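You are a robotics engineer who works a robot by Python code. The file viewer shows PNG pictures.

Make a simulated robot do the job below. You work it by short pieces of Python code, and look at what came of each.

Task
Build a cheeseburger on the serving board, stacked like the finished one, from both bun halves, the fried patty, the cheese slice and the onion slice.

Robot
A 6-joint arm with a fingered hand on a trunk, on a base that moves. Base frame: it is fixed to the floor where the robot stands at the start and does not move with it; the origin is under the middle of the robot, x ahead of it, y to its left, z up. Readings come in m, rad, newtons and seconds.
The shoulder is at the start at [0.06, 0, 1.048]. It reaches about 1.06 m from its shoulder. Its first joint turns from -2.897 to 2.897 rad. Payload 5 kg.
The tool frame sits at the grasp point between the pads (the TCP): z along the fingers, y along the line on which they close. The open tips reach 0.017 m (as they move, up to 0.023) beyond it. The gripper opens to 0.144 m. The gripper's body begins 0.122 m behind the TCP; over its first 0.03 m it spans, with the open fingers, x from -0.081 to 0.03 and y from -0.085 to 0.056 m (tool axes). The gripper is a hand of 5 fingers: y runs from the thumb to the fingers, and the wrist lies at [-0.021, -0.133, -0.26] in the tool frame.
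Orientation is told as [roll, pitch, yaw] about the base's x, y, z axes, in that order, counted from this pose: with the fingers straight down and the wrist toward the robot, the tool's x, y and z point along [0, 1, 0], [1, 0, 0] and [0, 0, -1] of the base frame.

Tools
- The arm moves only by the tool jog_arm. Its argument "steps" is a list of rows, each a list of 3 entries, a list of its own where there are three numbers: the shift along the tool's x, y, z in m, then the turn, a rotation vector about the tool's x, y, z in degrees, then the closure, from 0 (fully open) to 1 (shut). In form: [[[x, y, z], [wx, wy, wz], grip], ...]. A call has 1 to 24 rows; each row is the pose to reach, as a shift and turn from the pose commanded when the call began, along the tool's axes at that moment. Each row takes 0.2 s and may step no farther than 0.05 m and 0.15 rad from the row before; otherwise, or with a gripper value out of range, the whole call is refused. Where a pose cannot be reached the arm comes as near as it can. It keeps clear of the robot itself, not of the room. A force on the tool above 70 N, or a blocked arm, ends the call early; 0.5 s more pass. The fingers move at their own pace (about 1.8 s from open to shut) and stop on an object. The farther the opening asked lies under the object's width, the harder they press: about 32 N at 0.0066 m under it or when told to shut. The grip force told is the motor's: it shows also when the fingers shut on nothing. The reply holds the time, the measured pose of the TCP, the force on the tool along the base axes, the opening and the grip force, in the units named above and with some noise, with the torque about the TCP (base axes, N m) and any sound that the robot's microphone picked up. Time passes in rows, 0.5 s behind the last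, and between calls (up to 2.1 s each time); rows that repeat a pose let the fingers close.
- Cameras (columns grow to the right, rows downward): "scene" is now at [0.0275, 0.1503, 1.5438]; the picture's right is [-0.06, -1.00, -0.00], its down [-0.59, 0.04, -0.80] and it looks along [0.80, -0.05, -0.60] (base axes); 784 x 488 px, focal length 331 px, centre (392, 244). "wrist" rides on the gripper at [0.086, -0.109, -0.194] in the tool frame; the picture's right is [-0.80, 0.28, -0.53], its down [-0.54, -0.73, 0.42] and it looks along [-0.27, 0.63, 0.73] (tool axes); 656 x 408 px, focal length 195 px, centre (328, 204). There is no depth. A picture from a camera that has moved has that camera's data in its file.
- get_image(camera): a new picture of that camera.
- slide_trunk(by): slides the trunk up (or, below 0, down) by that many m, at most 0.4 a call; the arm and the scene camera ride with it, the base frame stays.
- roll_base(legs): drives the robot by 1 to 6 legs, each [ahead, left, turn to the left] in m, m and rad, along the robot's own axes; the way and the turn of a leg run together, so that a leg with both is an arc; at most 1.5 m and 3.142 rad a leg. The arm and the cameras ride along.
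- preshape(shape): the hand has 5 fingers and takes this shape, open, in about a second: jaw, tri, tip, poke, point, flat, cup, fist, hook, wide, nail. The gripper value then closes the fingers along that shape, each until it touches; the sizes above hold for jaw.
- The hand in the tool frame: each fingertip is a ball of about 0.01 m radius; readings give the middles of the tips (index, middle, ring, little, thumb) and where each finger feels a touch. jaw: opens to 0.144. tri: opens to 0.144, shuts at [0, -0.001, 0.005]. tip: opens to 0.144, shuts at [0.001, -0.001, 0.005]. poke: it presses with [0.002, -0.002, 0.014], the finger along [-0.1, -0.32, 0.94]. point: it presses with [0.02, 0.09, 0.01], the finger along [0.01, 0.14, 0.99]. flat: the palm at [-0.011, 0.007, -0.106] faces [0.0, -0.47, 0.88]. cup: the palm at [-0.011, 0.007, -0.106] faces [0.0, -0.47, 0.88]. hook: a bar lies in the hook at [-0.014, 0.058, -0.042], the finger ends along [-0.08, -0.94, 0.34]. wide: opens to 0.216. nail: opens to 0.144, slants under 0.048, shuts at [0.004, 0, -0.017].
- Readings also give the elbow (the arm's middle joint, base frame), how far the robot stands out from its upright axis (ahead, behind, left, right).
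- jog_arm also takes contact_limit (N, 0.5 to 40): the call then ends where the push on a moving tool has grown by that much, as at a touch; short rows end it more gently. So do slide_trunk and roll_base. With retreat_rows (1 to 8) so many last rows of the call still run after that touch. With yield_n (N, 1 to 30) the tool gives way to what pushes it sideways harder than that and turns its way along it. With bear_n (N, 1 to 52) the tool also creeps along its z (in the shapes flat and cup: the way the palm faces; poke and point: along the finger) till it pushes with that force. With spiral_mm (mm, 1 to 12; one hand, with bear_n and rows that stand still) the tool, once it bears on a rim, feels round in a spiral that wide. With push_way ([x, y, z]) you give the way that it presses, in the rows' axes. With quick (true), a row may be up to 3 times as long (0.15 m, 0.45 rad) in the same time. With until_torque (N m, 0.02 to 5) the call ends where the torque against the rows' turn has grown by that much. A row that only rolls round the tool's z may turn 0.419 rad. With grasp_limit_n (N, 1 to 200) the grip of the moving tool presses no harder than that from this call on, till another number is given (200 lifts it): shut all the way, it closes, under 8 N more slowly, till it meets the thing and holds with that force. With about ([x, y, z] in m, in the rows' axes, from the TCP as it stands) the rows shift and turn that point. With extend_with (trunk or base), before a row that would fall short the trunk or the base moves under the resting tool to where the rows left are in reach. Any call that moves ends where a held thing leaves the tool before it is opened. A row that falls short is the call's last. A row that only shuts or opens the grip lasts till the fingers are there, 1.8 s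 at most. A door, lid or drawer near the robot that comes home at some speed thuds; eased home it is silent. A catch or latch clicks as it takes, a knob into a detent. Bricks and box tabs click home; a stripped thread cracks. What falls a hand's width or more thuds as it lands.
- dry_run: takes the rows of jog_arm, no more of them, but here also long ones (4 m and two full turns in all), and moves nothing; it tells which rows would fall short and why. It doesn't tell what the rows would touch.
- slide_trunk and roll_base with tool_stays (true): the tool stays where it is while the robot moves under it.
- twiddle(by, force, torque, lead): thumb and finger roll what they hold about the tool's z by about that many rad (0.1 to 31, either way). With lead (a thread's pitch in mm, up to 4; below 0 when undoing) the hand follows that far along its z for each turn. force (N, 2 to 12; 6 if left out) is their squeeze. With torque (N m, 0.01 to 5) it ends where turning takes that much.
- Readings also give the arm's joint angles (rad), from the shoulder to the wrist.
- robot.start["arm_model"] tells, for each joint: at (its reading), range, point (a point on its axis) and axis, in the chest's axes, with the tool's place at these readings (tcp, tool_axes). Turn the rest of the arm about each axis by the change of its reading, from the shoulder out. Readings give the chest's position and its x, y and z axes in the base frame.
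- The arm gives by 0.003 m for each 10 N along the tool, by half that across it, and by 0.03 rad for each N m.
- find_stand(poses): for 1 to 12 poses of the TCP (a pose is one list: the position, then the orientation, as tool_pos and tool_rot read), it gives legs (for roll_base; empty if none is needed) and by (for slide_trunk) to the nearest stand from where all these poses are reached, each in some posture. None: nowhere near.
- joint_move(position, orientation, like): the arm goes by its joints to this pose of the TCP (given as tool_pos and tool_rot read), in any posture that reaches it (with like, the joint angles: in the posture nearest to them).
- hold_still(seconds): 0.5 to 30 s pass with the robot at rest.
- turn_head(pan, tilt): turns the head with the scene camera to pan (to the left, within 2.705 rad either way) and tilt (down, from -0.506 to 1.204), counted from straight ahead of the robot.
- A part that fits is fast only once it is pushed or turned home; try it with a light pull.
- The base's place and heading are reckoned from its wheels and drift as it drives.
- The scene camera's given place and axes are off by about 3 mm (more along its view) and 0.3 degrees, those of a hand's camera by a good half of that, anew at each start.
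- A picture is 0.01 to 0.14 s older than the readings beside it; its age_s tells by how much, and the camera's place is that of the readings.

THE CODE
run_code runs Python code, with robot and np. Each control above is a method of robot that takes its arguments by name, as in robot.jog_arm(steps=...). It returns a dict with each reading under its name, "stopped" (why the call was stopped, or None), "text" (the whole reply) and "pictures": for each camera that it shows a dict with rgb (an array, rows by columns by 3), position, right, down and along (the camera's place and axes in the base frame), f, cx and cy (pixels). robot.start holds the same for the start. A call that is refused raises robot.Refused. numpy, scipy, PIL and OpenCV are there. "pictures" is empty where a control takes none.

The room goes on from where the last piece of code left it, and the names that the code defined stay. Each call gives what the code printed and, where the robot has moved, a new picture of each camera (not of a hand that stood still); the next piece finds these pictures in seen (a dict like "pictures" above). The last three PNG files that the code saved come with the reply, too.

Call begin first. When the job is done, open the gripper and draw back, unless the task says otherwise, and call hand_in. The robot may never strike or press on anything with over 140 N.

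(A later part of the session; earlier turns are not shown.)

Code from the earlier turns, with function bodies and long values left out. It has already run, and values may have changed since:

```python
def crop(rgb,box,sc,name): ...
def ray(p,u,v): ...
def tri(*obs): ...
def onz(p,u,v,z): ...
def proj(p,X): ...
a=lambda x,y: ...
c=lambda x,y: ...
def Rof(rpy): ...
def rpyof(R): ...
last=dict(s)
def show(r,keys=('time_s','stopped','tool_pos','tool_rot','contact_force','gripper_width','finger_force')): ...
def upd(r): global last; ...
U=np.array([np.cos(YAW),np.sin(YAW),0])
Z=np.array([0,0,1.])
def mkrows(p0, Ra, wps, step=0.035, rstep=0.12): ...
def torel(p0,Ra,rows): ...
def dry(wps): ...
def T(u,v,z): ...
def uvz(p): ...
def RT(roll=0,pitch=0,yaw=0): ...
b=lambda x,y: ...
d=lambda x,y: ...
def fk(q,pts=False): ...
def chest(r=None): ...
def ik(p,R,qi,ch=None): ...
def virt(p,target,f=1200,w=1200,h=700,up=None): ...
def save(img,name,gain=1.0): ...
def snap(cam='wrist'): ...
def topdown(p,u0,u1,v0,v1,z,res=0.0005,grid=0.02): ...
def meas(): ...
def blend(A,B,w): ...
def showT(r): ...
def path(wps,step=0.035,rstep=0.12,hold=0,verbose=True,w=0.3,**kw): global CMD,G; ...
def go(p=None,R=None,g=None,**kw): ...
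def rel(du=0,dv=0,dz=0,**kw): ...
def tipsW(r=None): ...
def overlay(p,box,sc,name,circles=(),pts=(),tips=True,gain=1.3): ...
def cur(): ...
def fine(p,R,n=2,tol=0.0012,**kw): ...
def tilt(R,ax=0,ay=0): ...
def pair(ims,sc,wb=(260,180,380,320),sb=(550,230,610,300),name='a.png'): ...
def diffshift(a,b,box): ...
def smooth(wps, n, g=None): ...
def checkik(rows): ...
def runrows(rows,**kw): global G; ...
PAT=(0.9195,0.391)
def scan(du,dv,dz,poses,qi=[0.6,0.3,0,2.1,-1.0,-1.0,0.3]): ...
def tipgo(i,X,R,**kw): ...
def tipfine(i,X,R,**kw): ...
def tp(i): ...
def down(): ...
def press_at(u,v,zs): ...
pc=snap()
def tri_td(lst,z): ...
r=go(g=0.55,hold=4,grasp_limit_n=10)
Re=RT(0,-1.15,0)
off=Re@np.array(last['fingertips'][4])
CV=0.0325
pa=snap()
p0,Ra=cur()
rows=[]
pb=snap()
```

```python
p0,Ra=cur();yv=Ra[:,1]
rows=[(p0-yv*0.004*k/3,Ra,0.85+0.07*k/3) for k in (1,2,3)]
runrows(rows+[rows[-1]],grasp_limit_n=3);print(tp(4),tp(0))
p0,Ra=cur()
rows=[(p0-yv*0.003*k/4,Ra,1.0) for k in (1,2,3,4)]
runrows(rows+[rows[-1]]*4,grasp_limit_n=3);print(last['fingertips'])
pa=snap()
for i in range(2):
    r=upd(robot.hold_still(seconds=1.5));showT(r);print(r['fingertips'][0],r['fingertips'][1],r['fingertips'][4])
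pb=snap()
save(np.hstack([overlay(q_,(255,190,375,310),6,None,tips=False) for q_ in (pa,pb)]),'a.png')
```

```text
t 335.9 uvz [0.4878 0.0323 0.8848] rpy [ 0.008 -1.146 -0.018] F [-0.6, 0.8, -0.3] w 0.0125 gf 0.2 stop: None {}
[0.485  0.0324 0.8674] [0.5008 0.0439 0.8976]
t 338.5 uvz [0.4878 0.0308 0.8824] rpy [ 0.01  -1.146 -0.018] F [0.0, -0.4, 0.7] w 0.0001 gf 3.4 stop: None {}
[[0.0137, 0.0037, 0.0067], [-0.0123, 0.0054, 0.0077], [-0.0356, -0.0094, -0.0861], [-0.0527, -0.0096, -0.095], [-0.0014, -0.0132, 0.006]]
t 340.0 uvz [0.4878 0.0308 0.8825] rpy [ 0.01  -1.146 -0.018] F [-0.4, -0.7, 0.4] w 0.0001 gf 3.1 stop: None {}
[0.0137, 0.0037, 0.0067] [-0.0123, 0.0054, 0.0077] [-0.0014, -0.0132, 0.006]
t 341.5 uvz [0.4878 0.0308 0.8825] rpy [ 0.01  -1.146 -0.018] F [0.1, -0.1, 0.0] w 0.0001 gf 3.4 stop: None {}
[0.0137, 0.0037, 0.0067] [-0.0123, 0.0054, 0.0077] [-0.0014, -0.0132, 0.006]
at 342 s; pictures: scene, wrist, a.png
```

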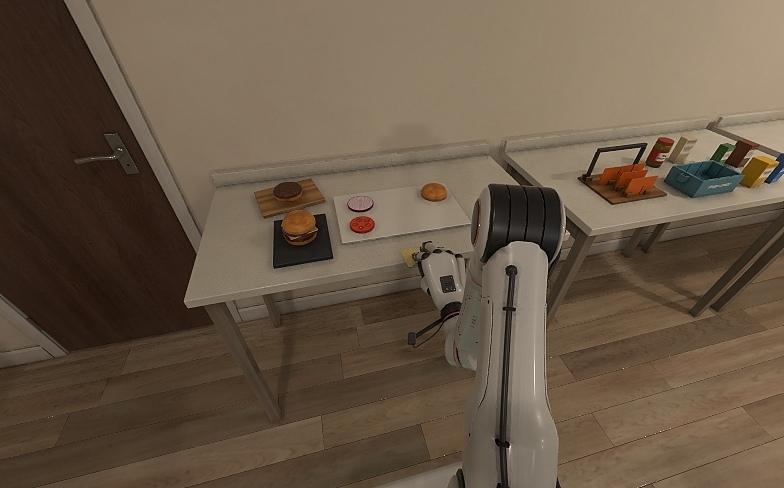

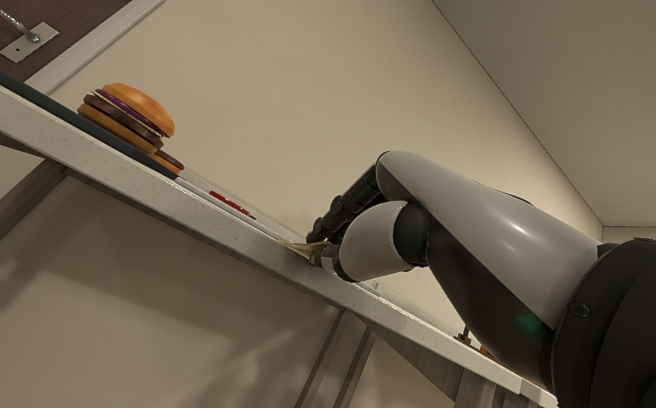

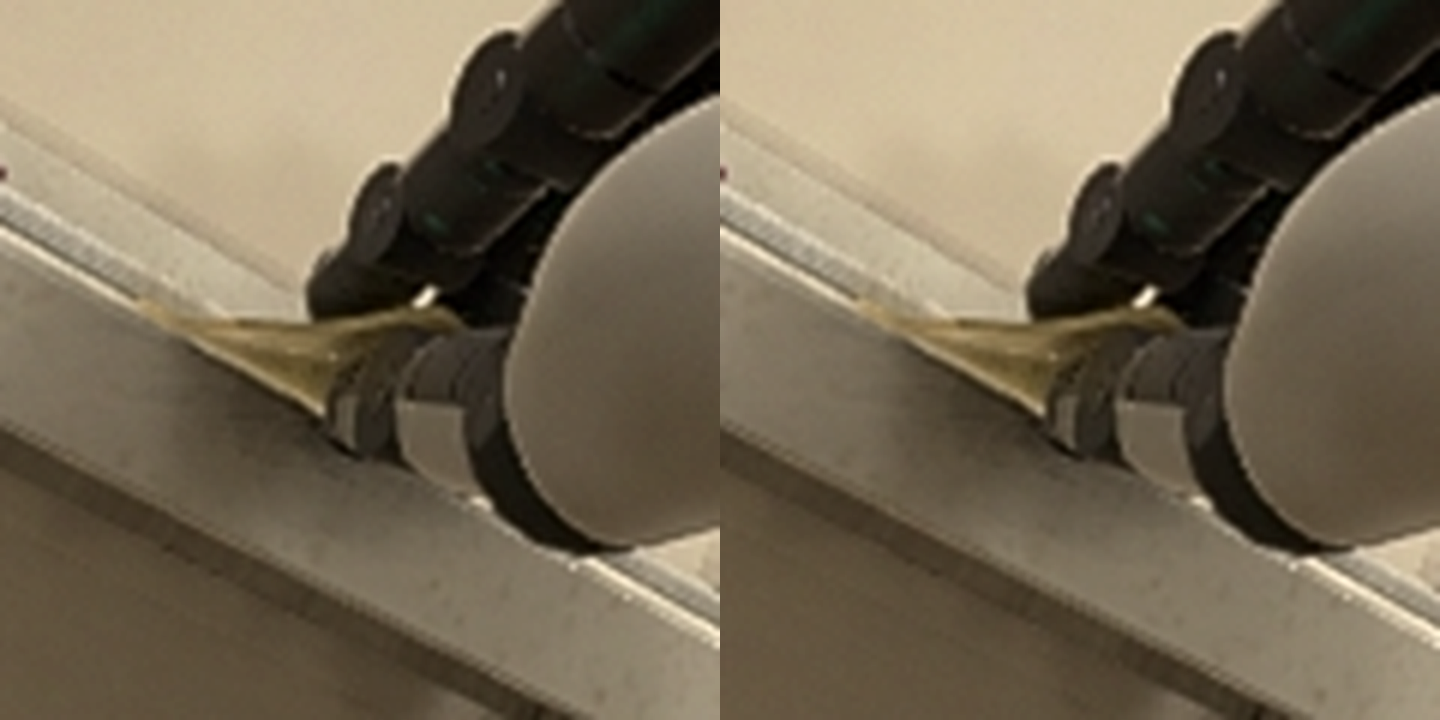

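```python
rows=smooth([(T(0.505,CV,0.915),Re),(T(0.54,CV,0.955),RT(0,-1.05,0)),(T(0.60,CV,0.975),RT(0,-0.95,0))],18);checkik(rows);runrows(rows)
pa=snap();sa=snap('scene')
r=upd(robot.hold_still(seconds=3));showT(r);print(r['mean force'])
pb=snap()
save(np.hstack([overlay(q_,(245,190,385,330),5,None,tips=False) for q_ in (pa,pb)]),'a.png')
crop(sa['rgb'],(375,185,475,275),9,'b.png')
```

```text
max err 0.0 max step [0.01 0.04 0.   0.03 0.04 0.1  0.03] min|q5| 1.22 end [ 0.3   0.5   0.    2.06  0.   -1.22  0.52]
t 345.6 uvz [0.599  0.0323 0.9763] rpy [ 0.001 -0.952  0.005] F [0.7, -0.4, -0.8] w 0.0001 gf 2.8 stop: None {}
t 349.1 uvz [0.5992 0.0325 0.9761] rpy [ 0.001 -0.952  0.005] F [-0.2, -0.8, -0.4] w 0.0001 gf 2.8 stop: None {}
[0.2, -0.02, -0.02]
at 349 s; pictures: scene, wrist, a.png, b.png
```

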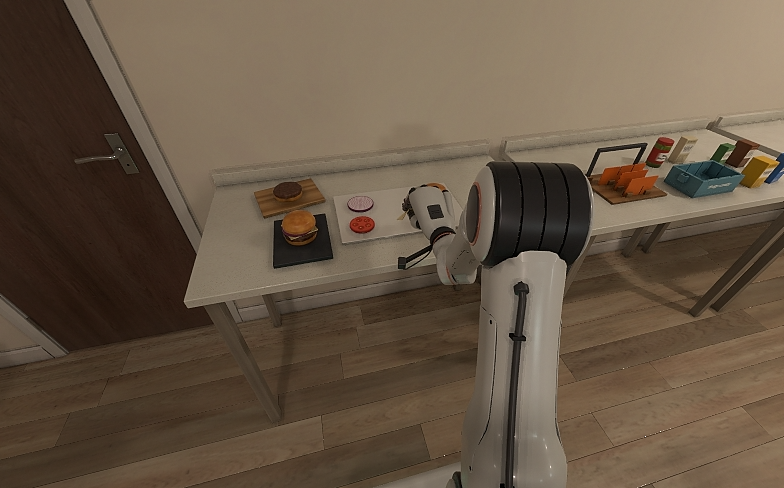

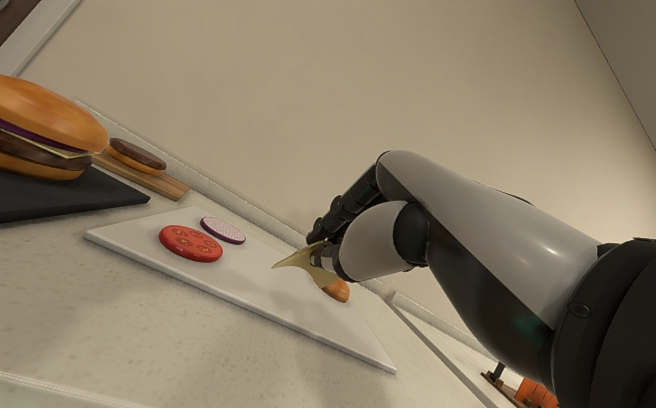

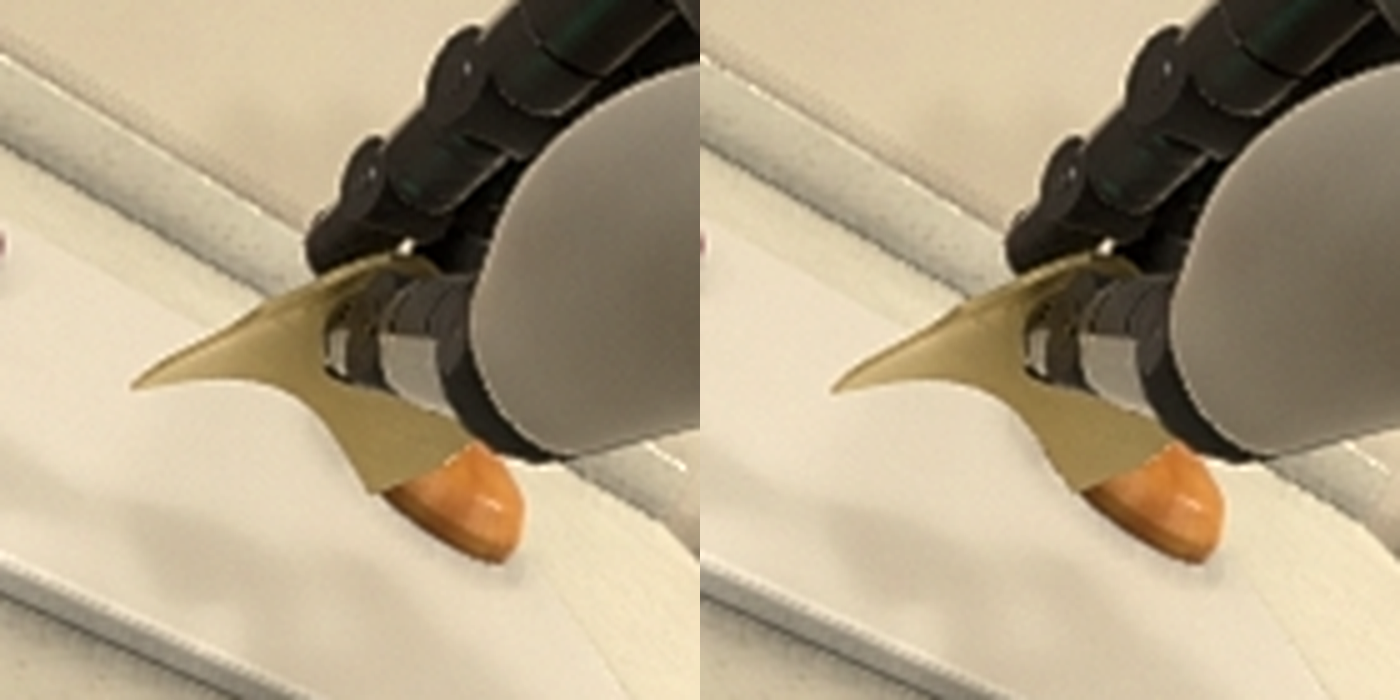

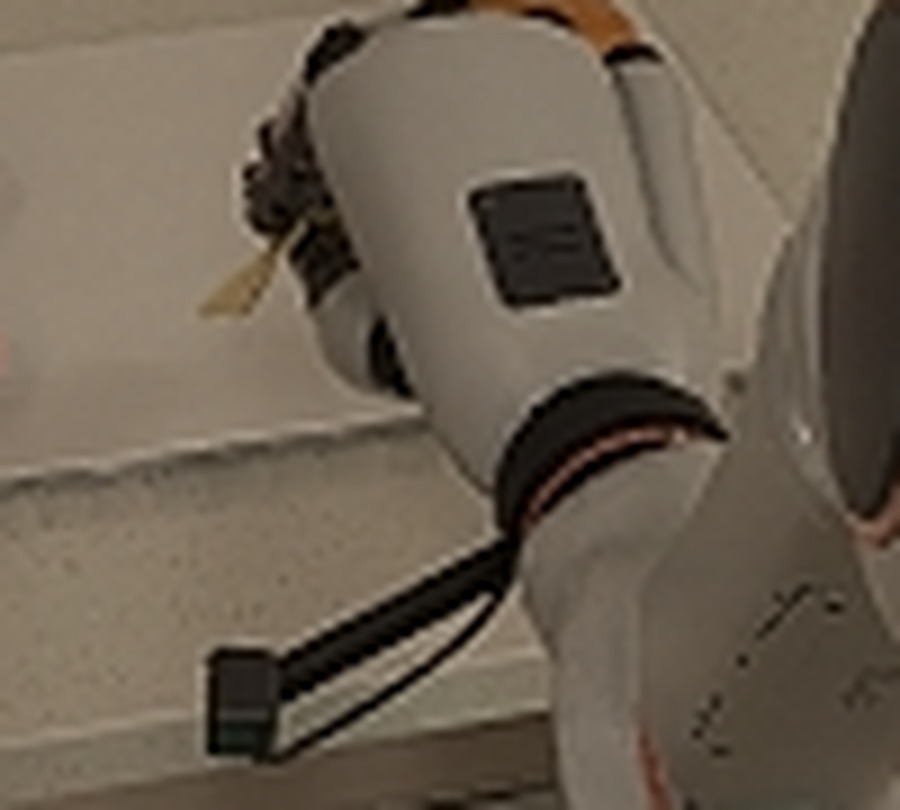

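```python
Rh=RT(0,-0.85,0)
runrows(smooth([(T(0.60,CV,1.02),Rh)],6))
r=upd(robot.roll_base(legs=[[0.29,0,0]]));showT(r);print(uvz(chest()[0]),r['robot x, y, heading'],r['stands out'])
YW=1.0
def dirT(yw): return T(np.cos(yw),np.sin(yw),0)
Rl=RT(0,-0.85,YW)
Pc=T(*PAT,0)
rows=smooth([(T(0.88,0.18,1.03),RT(0,-0.85,0.5)),(Pc-dirT(YW)*0.035+Z*1.02,Rl)],22);Q=checkik(rows)
pa=snap()
if Q[:,7].max()<1e-3 and not r['stopped']:
    runrows(rows)
r=upd(robot.turn_head(pan=0.0,tilt=0.75))
```

```text
t 350.8 uvz [0.5997 0.0339 1.0182] rpy [-0.003 -0.853  0.001] F [0.8, 0.2, -1.1] w 0.0001 gf 3.2 stop: None {}
t 353.2 uvz [0.8872 0.0331 1.0187] rpy [-0.005 -0.851  0.   ] F [-0.6, 0.0, -0.8] w 0.0001 gf 2.5 stop: None {}
[0.0991 0.1432 1.0478] [0.0718, 0.1589, 0.181] [0.816, 0.319, 0.319, 0.319]
max err 0.0 max step [0.02 0.03 0.   0.05 0.07 0.04 0.06] min|q5| 0.93 end [ 0.06  0.68  0.    1.52 -0.95 -1.31  1.27]
t 359.1 uvz [0.9028 0.3624 1.0197] rpy [-0.001 -0.849  1.   ] F [-0.6, 0.2, -0.6] w 0.0001 gf 2.9 stop: None {}
at 360 s; pictures: scene, wrist
```

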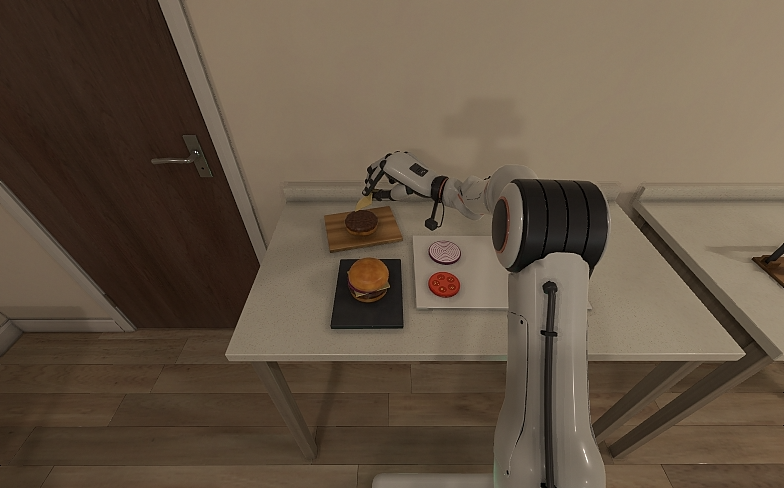

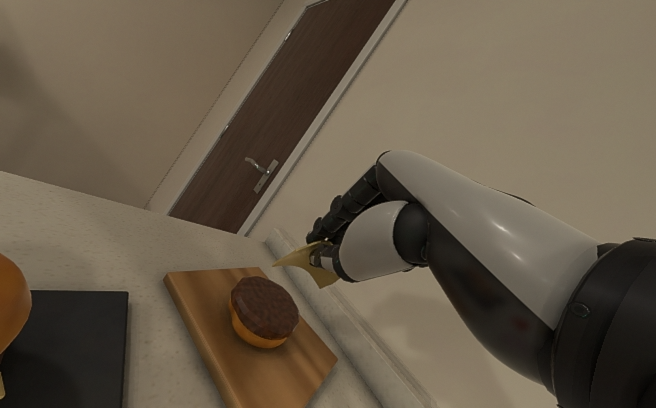

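```python
pw=seen['wrist'];ps=seen['scene']
save(np.hstack([topdown(pw,0.80,1.05,0.25,0.53,0.874,0.0004,0.02),topdown(pw,0.80,1.05,0.25,0.53,0.906,0.0004,0.02)]),'a.png')
crop(ps['rgb'],(320,140,460,260),9,'b.png')
overlay(pw,(220,200,360,360),7,'c.png',[(*PAT,0.9075,0.045),(*PAT,0.90,0.05)]);
```

```text
at 360 s; pictures: a.png, b.png, c.png
```

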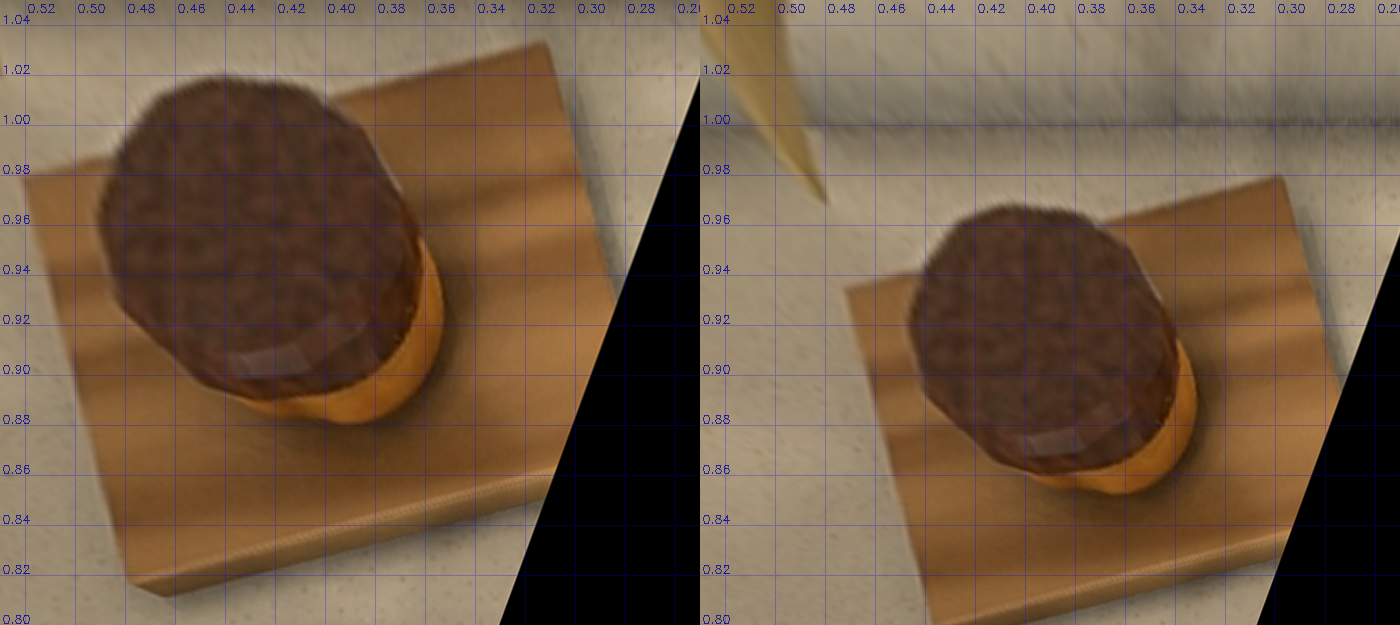

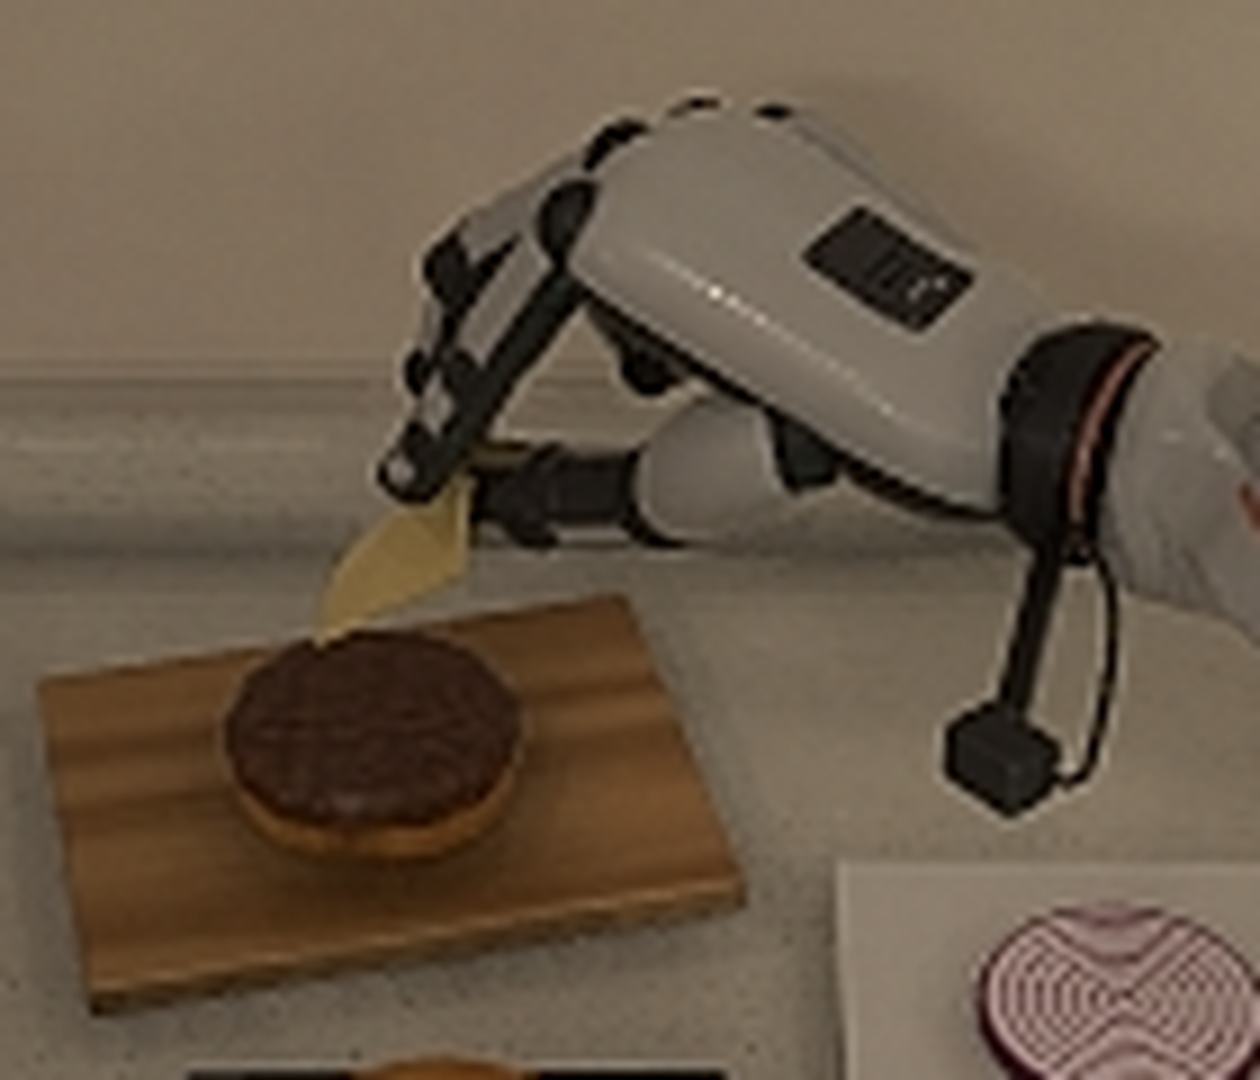

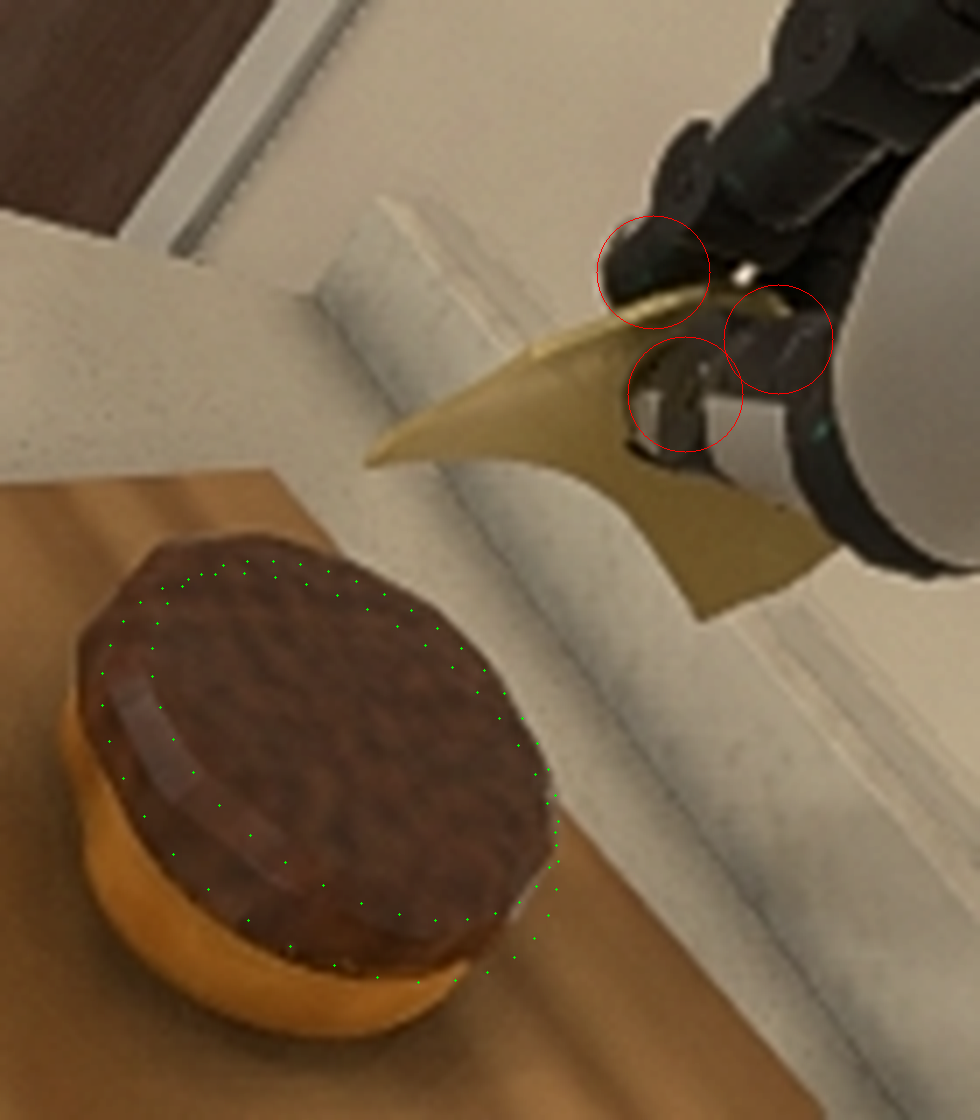

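```python
PAT=(0.9185,0.3945);Pc=T(*PAT,0)
p0,Ra=meas()
ref=proj(ps,tipsW()[0]);print('index in scene predicted',(ref-[320,140])*9, 'camera',(proj(ps,pw['position'])-[320,140])*9, 'patty',(proj(ps,T(*PAT,0.908))-[320,140])*9)
for n,wpx,spx in [('farL',(364,465),(318,645)),('nearL',(532,355),(467,572))]:
    x,e=tri((pw,220+wpx[0]/7,200+wpx[1]/7),(ps,320+spx[0]/9,140+spx[1]/9))
    d_=x-p0;print(n,'tool',Ra.T@d_,'fwd,left,up',np.array([d_@dirT(YW),d_@dirT(YW+np.pi/2),d_[2]]),e)
for n,wpx,L in [('farL',(364,465),0.078),('farR',(703,620),0.078)]:
    o,dd=ray(pw,220+wpx[0]/7,200+wpx[1]/7);c_=p0+Ra@np.array([0,0,0.006])
    bq=dd@(o-c_);cq=(o-c_)@(o-c_)-L*L;t=-bq+np.sqrt(bq*bq-cq);d_=o+t*dd-p0
    print(n,'fwd,left,up',np.array([d_@dirT(YW),d_@dirT(YW+np.pi/2),d_[2]]))
```

```text
index in scene predicted [415.9508 449.1241] camera [960.4453 699.8852] patty [382.2758 683.8141]
farL tool [ 0.0323 -0.03    0.0759] fwd,left,up [ 0.0372  0.0322 -0.0727] [0.004, 0.004]
nearL tool [ 0.0354 -0.0308 -0.0101] fwd,left,up [-0.0279  0.0354 -0.0165] [0.0036, 0.0036]
farL fwd,left,up [ 0.036   0.0303 -0.0686]
farR fwd,left,up [ 0.0308 -0.0449 -0.0621]
at 360 s; pictures: none, as the robot has not moved
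```

```python
F=dirT(YW);Lf=dirT(YW+np.pi/2)
def PP(f,z,l=0.004): return Pc+F*f+Lf*l+Z*z
Rl=RT(0,-0.88,YW)
ims=[];sc=[]
runrows(smooth([(PP(0.005,0.985),Rl)],8));fine(PP(0.005,0.982),Rl,step=0.004)
ims.append(snap());sc.append(snap('scene'))
r=go(PP(0.001,0.962),Rl,step=0.004,contact_limit=4)
ims.append(snap());sc.append(snap('scene'))
r=go(PP(-0.010,0.947),Rl,step=0.004,contact_limit=4)
ims.append(snap());sc.append(snap('scene'))
pair(ims,sc,wb=(250,200,370,330),sb=(335,180,395,245))
```

```text
t 362.3 uvz [0.9184 0.3994 0.9841] rpy [ 0.    -0.881  1.001] F [-0.1, -0.6, -0.5] w 0.0001 gf 3.1 stop: None {}
t 364.3 uvz [0.9181 0.3998 0.9806] rpy [ 0.013 -0.877  0.994] F [-0.1, 0.4, 1.2] w 0.0001 gf 2.8 stop: None {}
t 366.5 uvz [0.9126 0.3974 0.9637] rpy [-0.005 -0.882  0.999] F [0.1, -1.3, -0.1] w 0.0001 gf 3.2 stop: None {}
t 368.1 uvz [0.9097 0.3903 0.9465] rpy [-0.005 -0.88   1.008] F [-0.9, 0.5, 0.7] w 0.0001 gf 3.1 stop: None {}
at 368 s; pictures: scene, wrist, a.png
```

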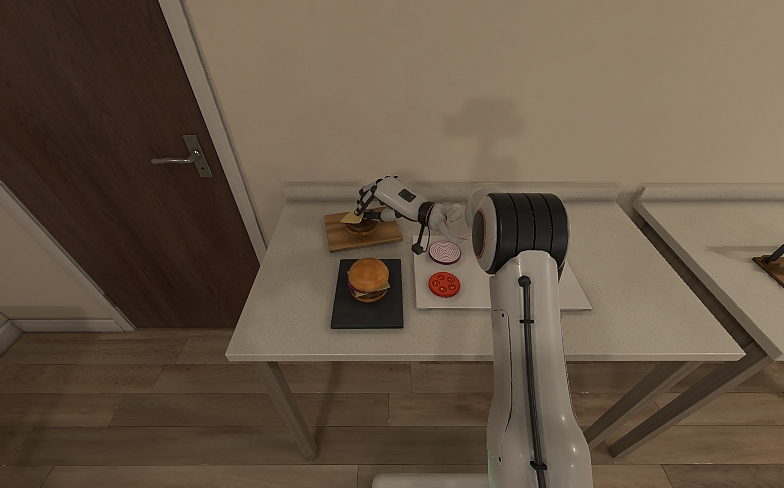

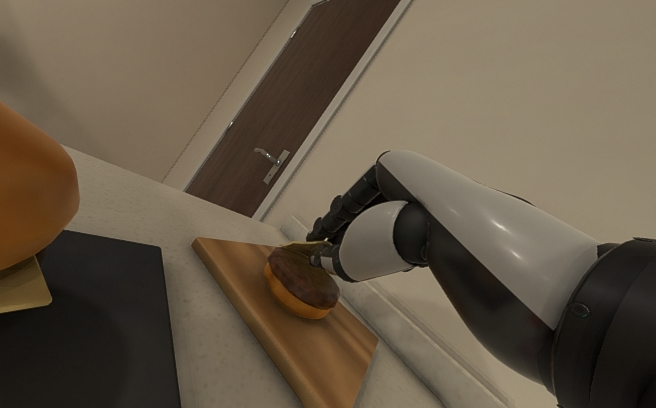

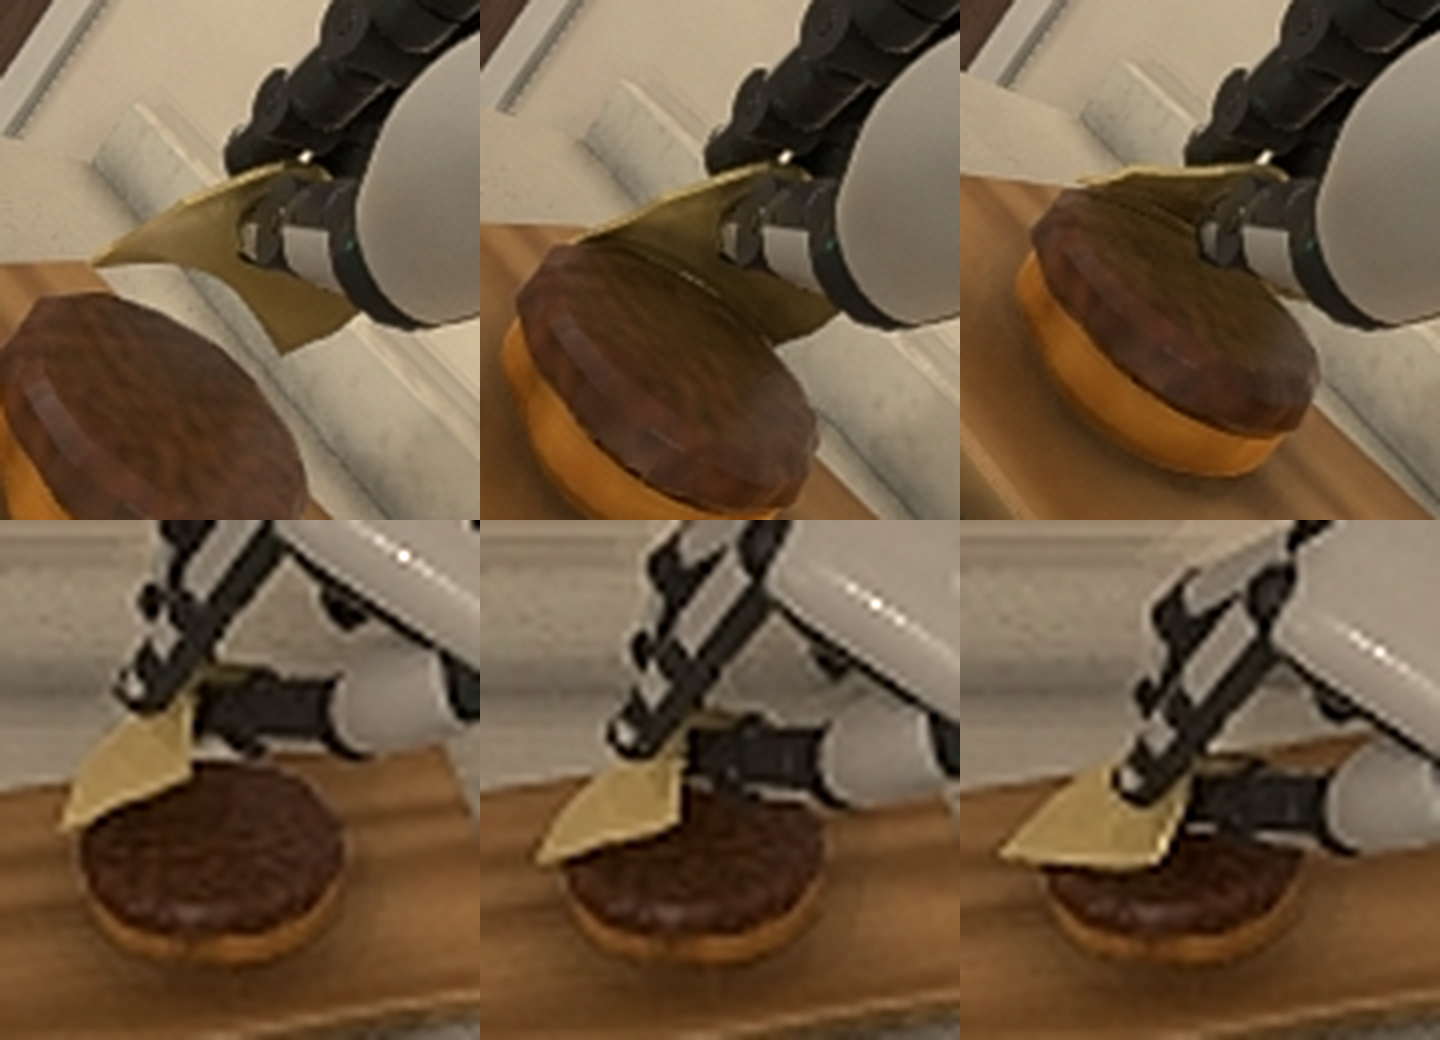

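```python
r=go(PP(-0.021,0.940),Rl,step=0.003,contact_limit=3)
fine(PP(-0.021,0.940),Rl,step=0.002,n=1)
pw=snap();ps=snap('scene')
crop(ps['rgb'],(330,185,400,250),14,'b.png')
overlay(pw,(250,200,370,330),7,'a.png',tips=False);
print(tp(4),uvz(pw['position']))
```

```text
t 369.5 uvz [0.9046 0.3782 0.9398] rpy [ 0.002 -0.877  0.992] F [0.5, -0.3, -0.1] w 0.0001 gf 3.5 stop: None {}
t 369.5 uvz [0.9046 0.3782 0.9398] rpy [ 0.002 -0.877  0.992] F [0.5, -0.3, -0.1] w 0.0001 gf 3.5 stop: None {}
[0.9024 0.3755 0.9256] [0.7129 0.2399 0.9792]
at 370 s; pictures: scene, wrist, b.png, a.png
```

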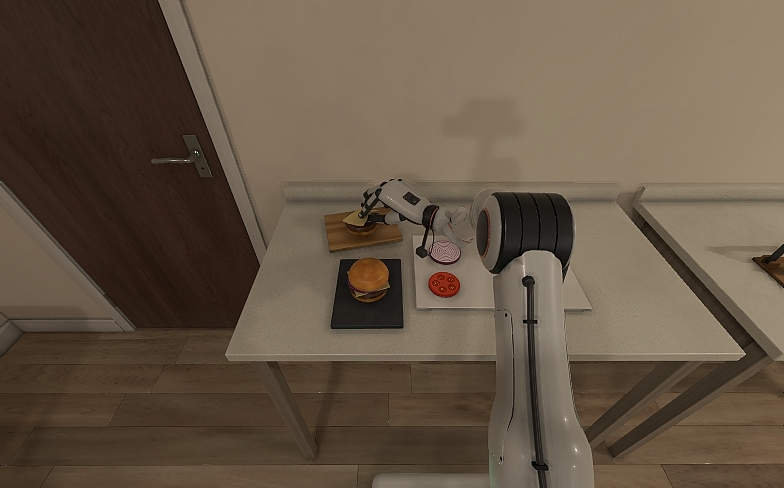

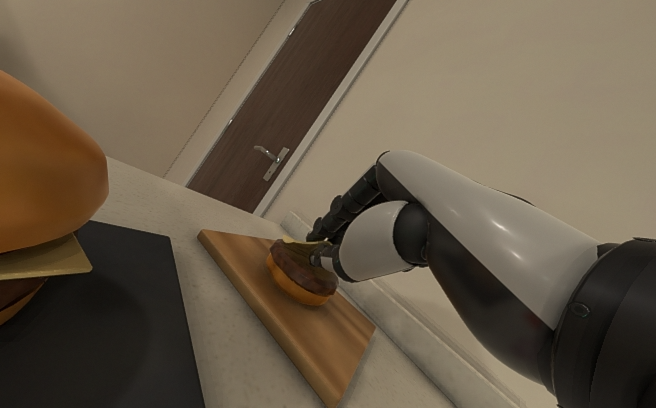

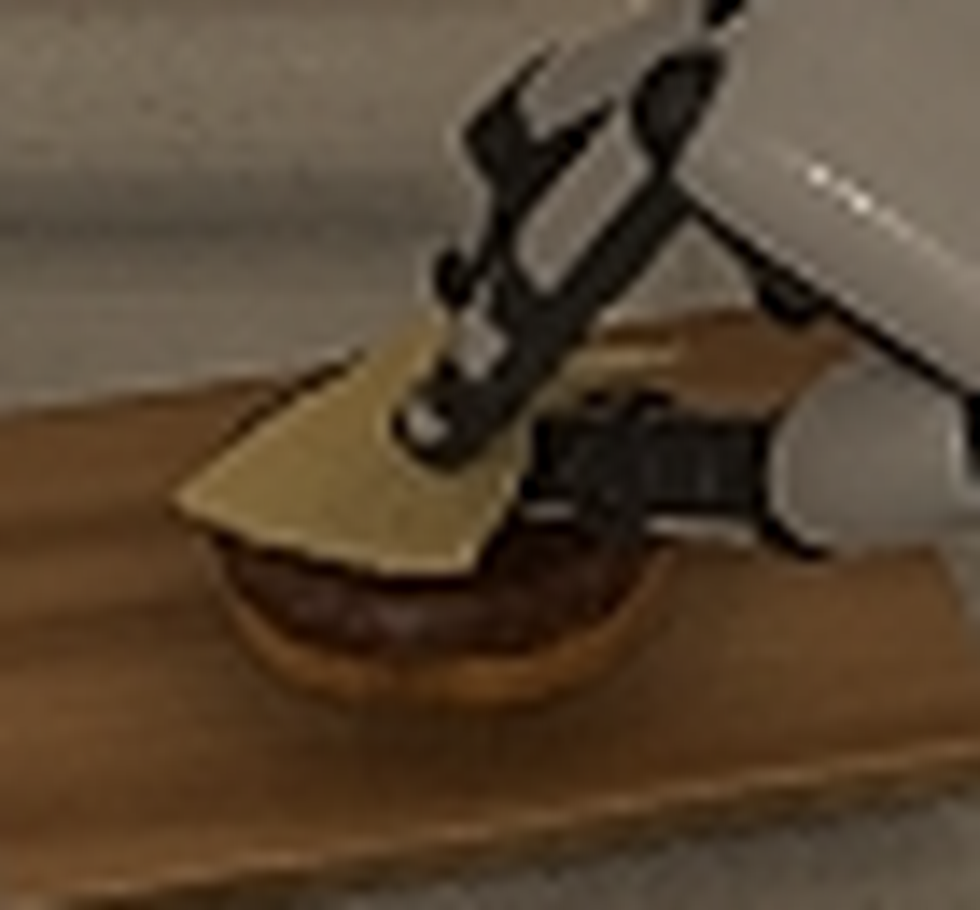

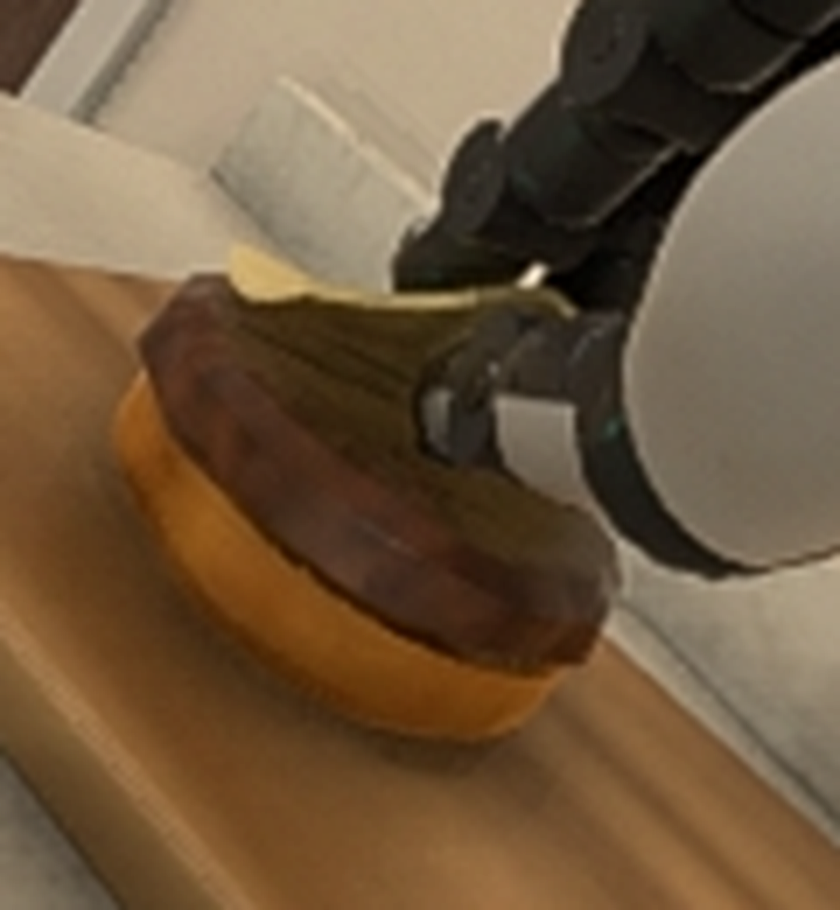

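```python
p0,Ra=cur()
runrows([(p0+Z*0.0015*k,Ra,g) for k,g in enumerate((0.94,0.90,0.86,0.84),1)]+[(p0+Z*0.006,Ra,0.84)]);print(tp(4))
ims=[snap()];sc=[snap('scene')]
for i in range(2):
    p0,Ra=cur();go(p0-F*0.011,Ra,step=0.006);print(tp(4))
    ims.append(snap());sc.append(snap('scene'))
pair(ims,sc,wb=(250,200,370,330),sb=(335,185,395,245))
```

```text
t 370.9 uvz [0.9046 0.3784 0.9453] rpy [ 0.004 -0.875  0.992] F [0.8, -0.7, -0.4] w 0.0217 gf 0.1 stop: None {}
[0.8989 0.3689 0.9263]
t 371.5 uvz [0.9005 0.37   0.9457] rpy [ 0.002 -0.877  0.992] F [-0.9, -0.2, -0.8] w 0.0218 gf 0.0 stop: None {}
[0.8948 0.3605 0.9266]
t 372.3 uvz [0.8938 0.3613 0.9433] rpy [ 0.004 -0.877  0.992] F [-0.1, 0.2, -0.2] w 0.0218 gf 0.1 stop: None {}
[0.8881 0.3518 0.9242]
at 372 s; pictures: scene, wrist, a.png
```

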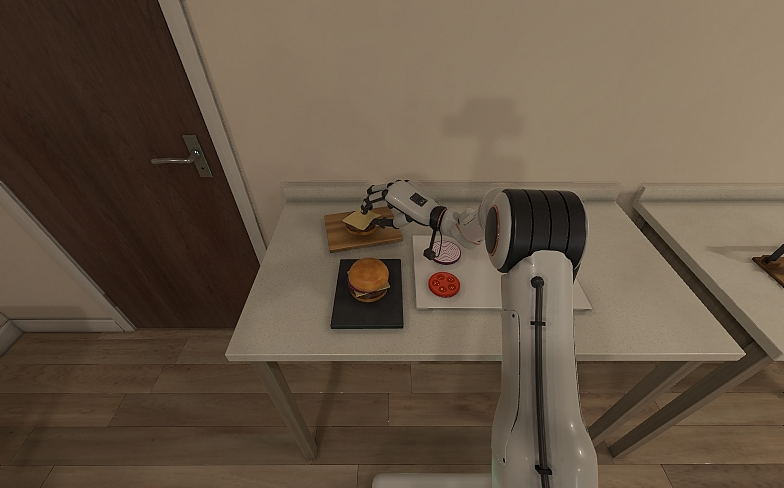

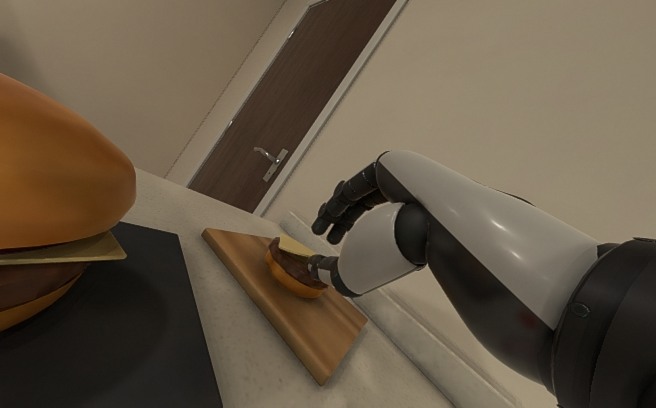

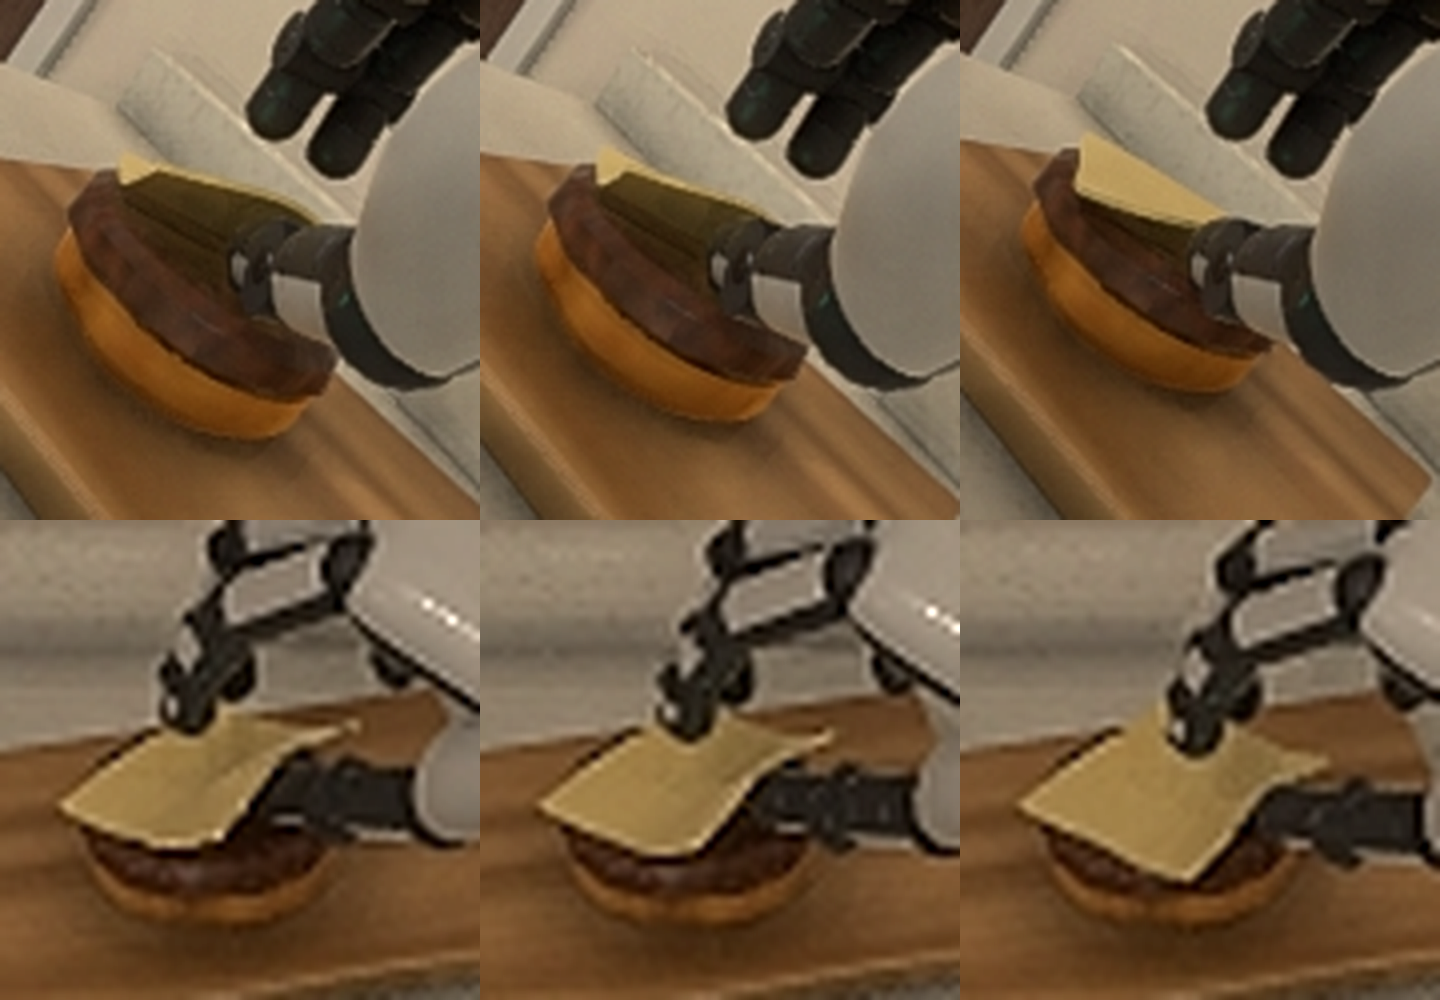

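```python
p0,Ra=cur();go(p0-F*0.028+Z*0.002,Ra,step=0.005)
ims=[snap()];sc=[snap('scene')]
p0,Ra=cur();go(p0+Z*0.09,Ra,step=0.02)
rows=smooth([(T(0.90,0.36,1.06),RT(0,-0.35,0.9))],10);Q=checkik(rows);runrows(rows)
p=snap()
pair(ims,sc,wb=(250,200,370,330),sb=(335,185,395,245))
save(topdown(p,0.83,1.01,0.30,0.48,0.910,0.00025,0.02),'b.png')
```

```text
t 374.0 uvz [0.8796 0.3359 0.9463] rpy [ 0.004 -0.875  0.992] F [-0.2, 0.2, -0.2] w 0.0218 gf 0.0 stop: None {}
t 375.5 uvz [0.8773 0.3352 1.0374] rpy [ 0.005 -0.874  0.993] F [-0.1, 1.0, 0.1] w 0.0218 gf 0.0 stop: None {}
max err 0.0 max step [0.03 0.02 0.   0.06 0.15 0.09 0.13] min|q5| 0.96 end [-0.05  0.55  0.    1.29 -1.86 -0.96  2.  ]
t 377.9 uvz [0.9009 0.3617 1.0589] rpy [ 0.    -0.353  0.902] F [-0.3, 0.7, -1.1] w 0.0218 gf 0.0 stop: None {}
at 378 s; pictures: scene, wrist, a.png, b.png
```

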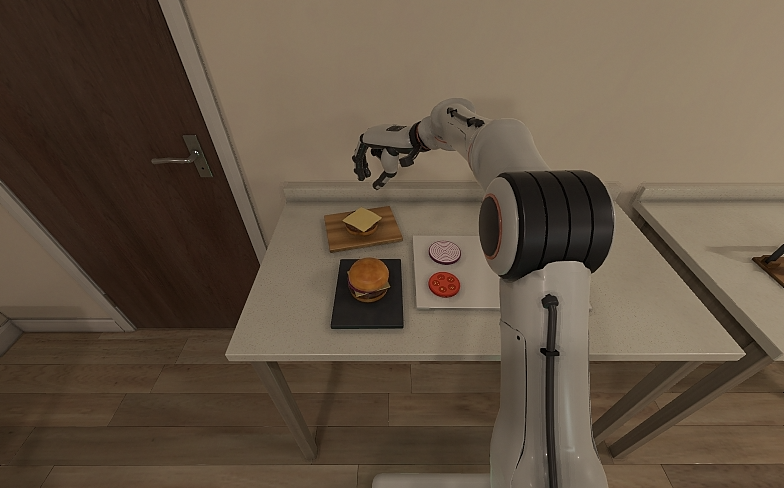

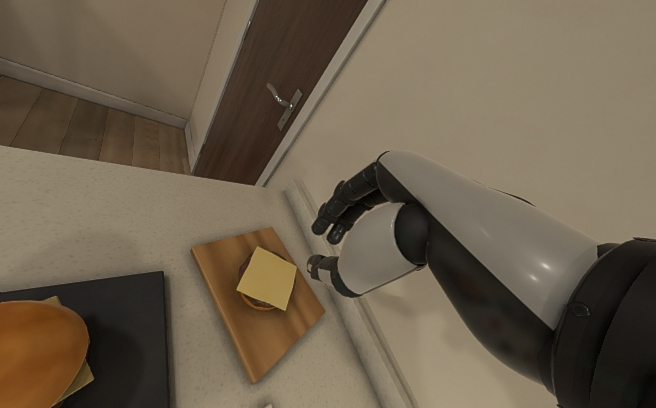

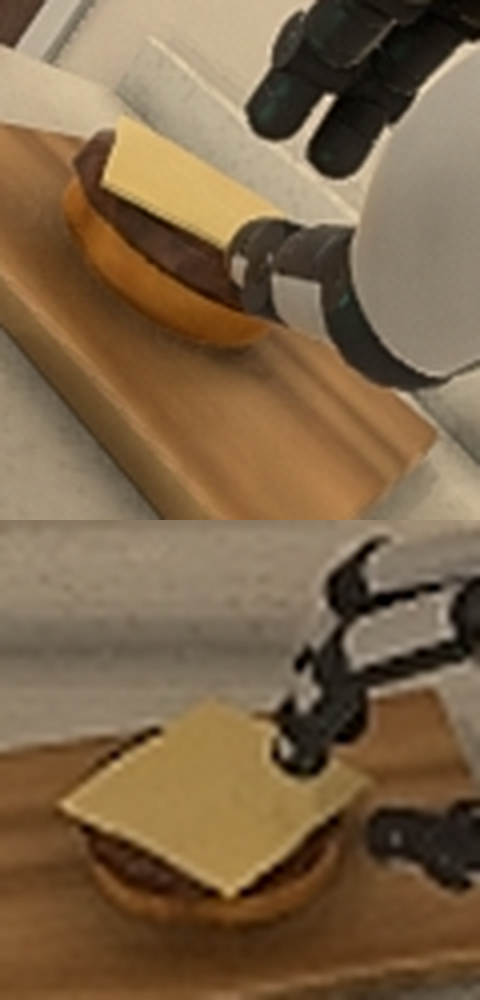

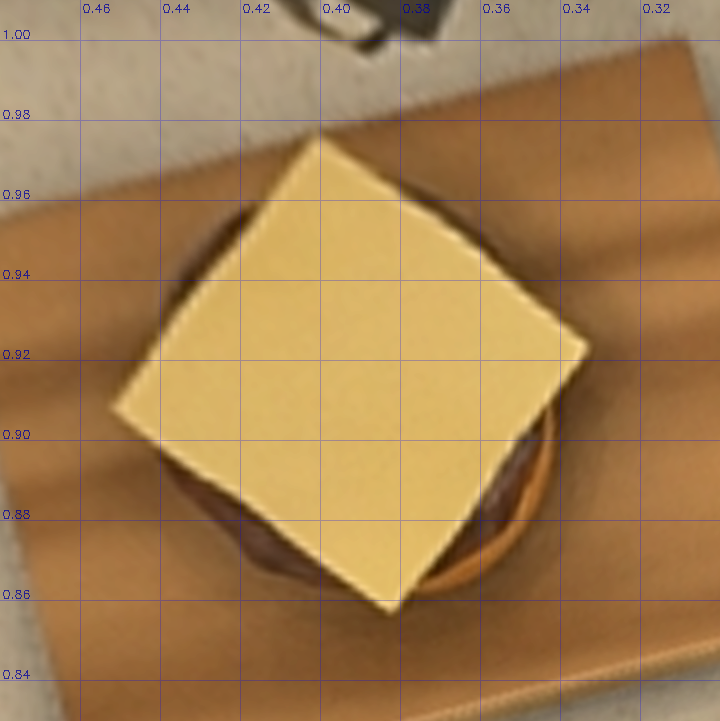

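```python
ON=(0.8085,0.152)
Ro=tilt(RT(0,0,0.7),-0.005)
go(g=0.1,hold=2,verbose=False,grasp_limit_n=10)
rows=smooth([(T(*ON,1.03),Ro),(T(*ON,0.94),Ro)],16);Q=checkik(rows)
if Q[:,7].max()<1e-3:
    runrows(rows)
    p=snap()
    save(topdown(p,0.72,0.91,0.07,0.26,0.877,0.00025,0.02),'b.png')
```

```text
max err 0.0 max step [0.03 0.03 0.   0.04 0.05 0.05 0.06] min|q5| 0.91 end [ 0.18  0.43  0.    1.61 -2.18 -0.91  2.07]
t 383.5 uvz [0.8071 0.151  0.94  ] rpy [-0.001 -0.005  0.699] F [-0.1, 0.6, 0.6] w 0.1306 gf 0.1 stop: None {}
at 383 s; pictures: scene, wrist, b.png
```

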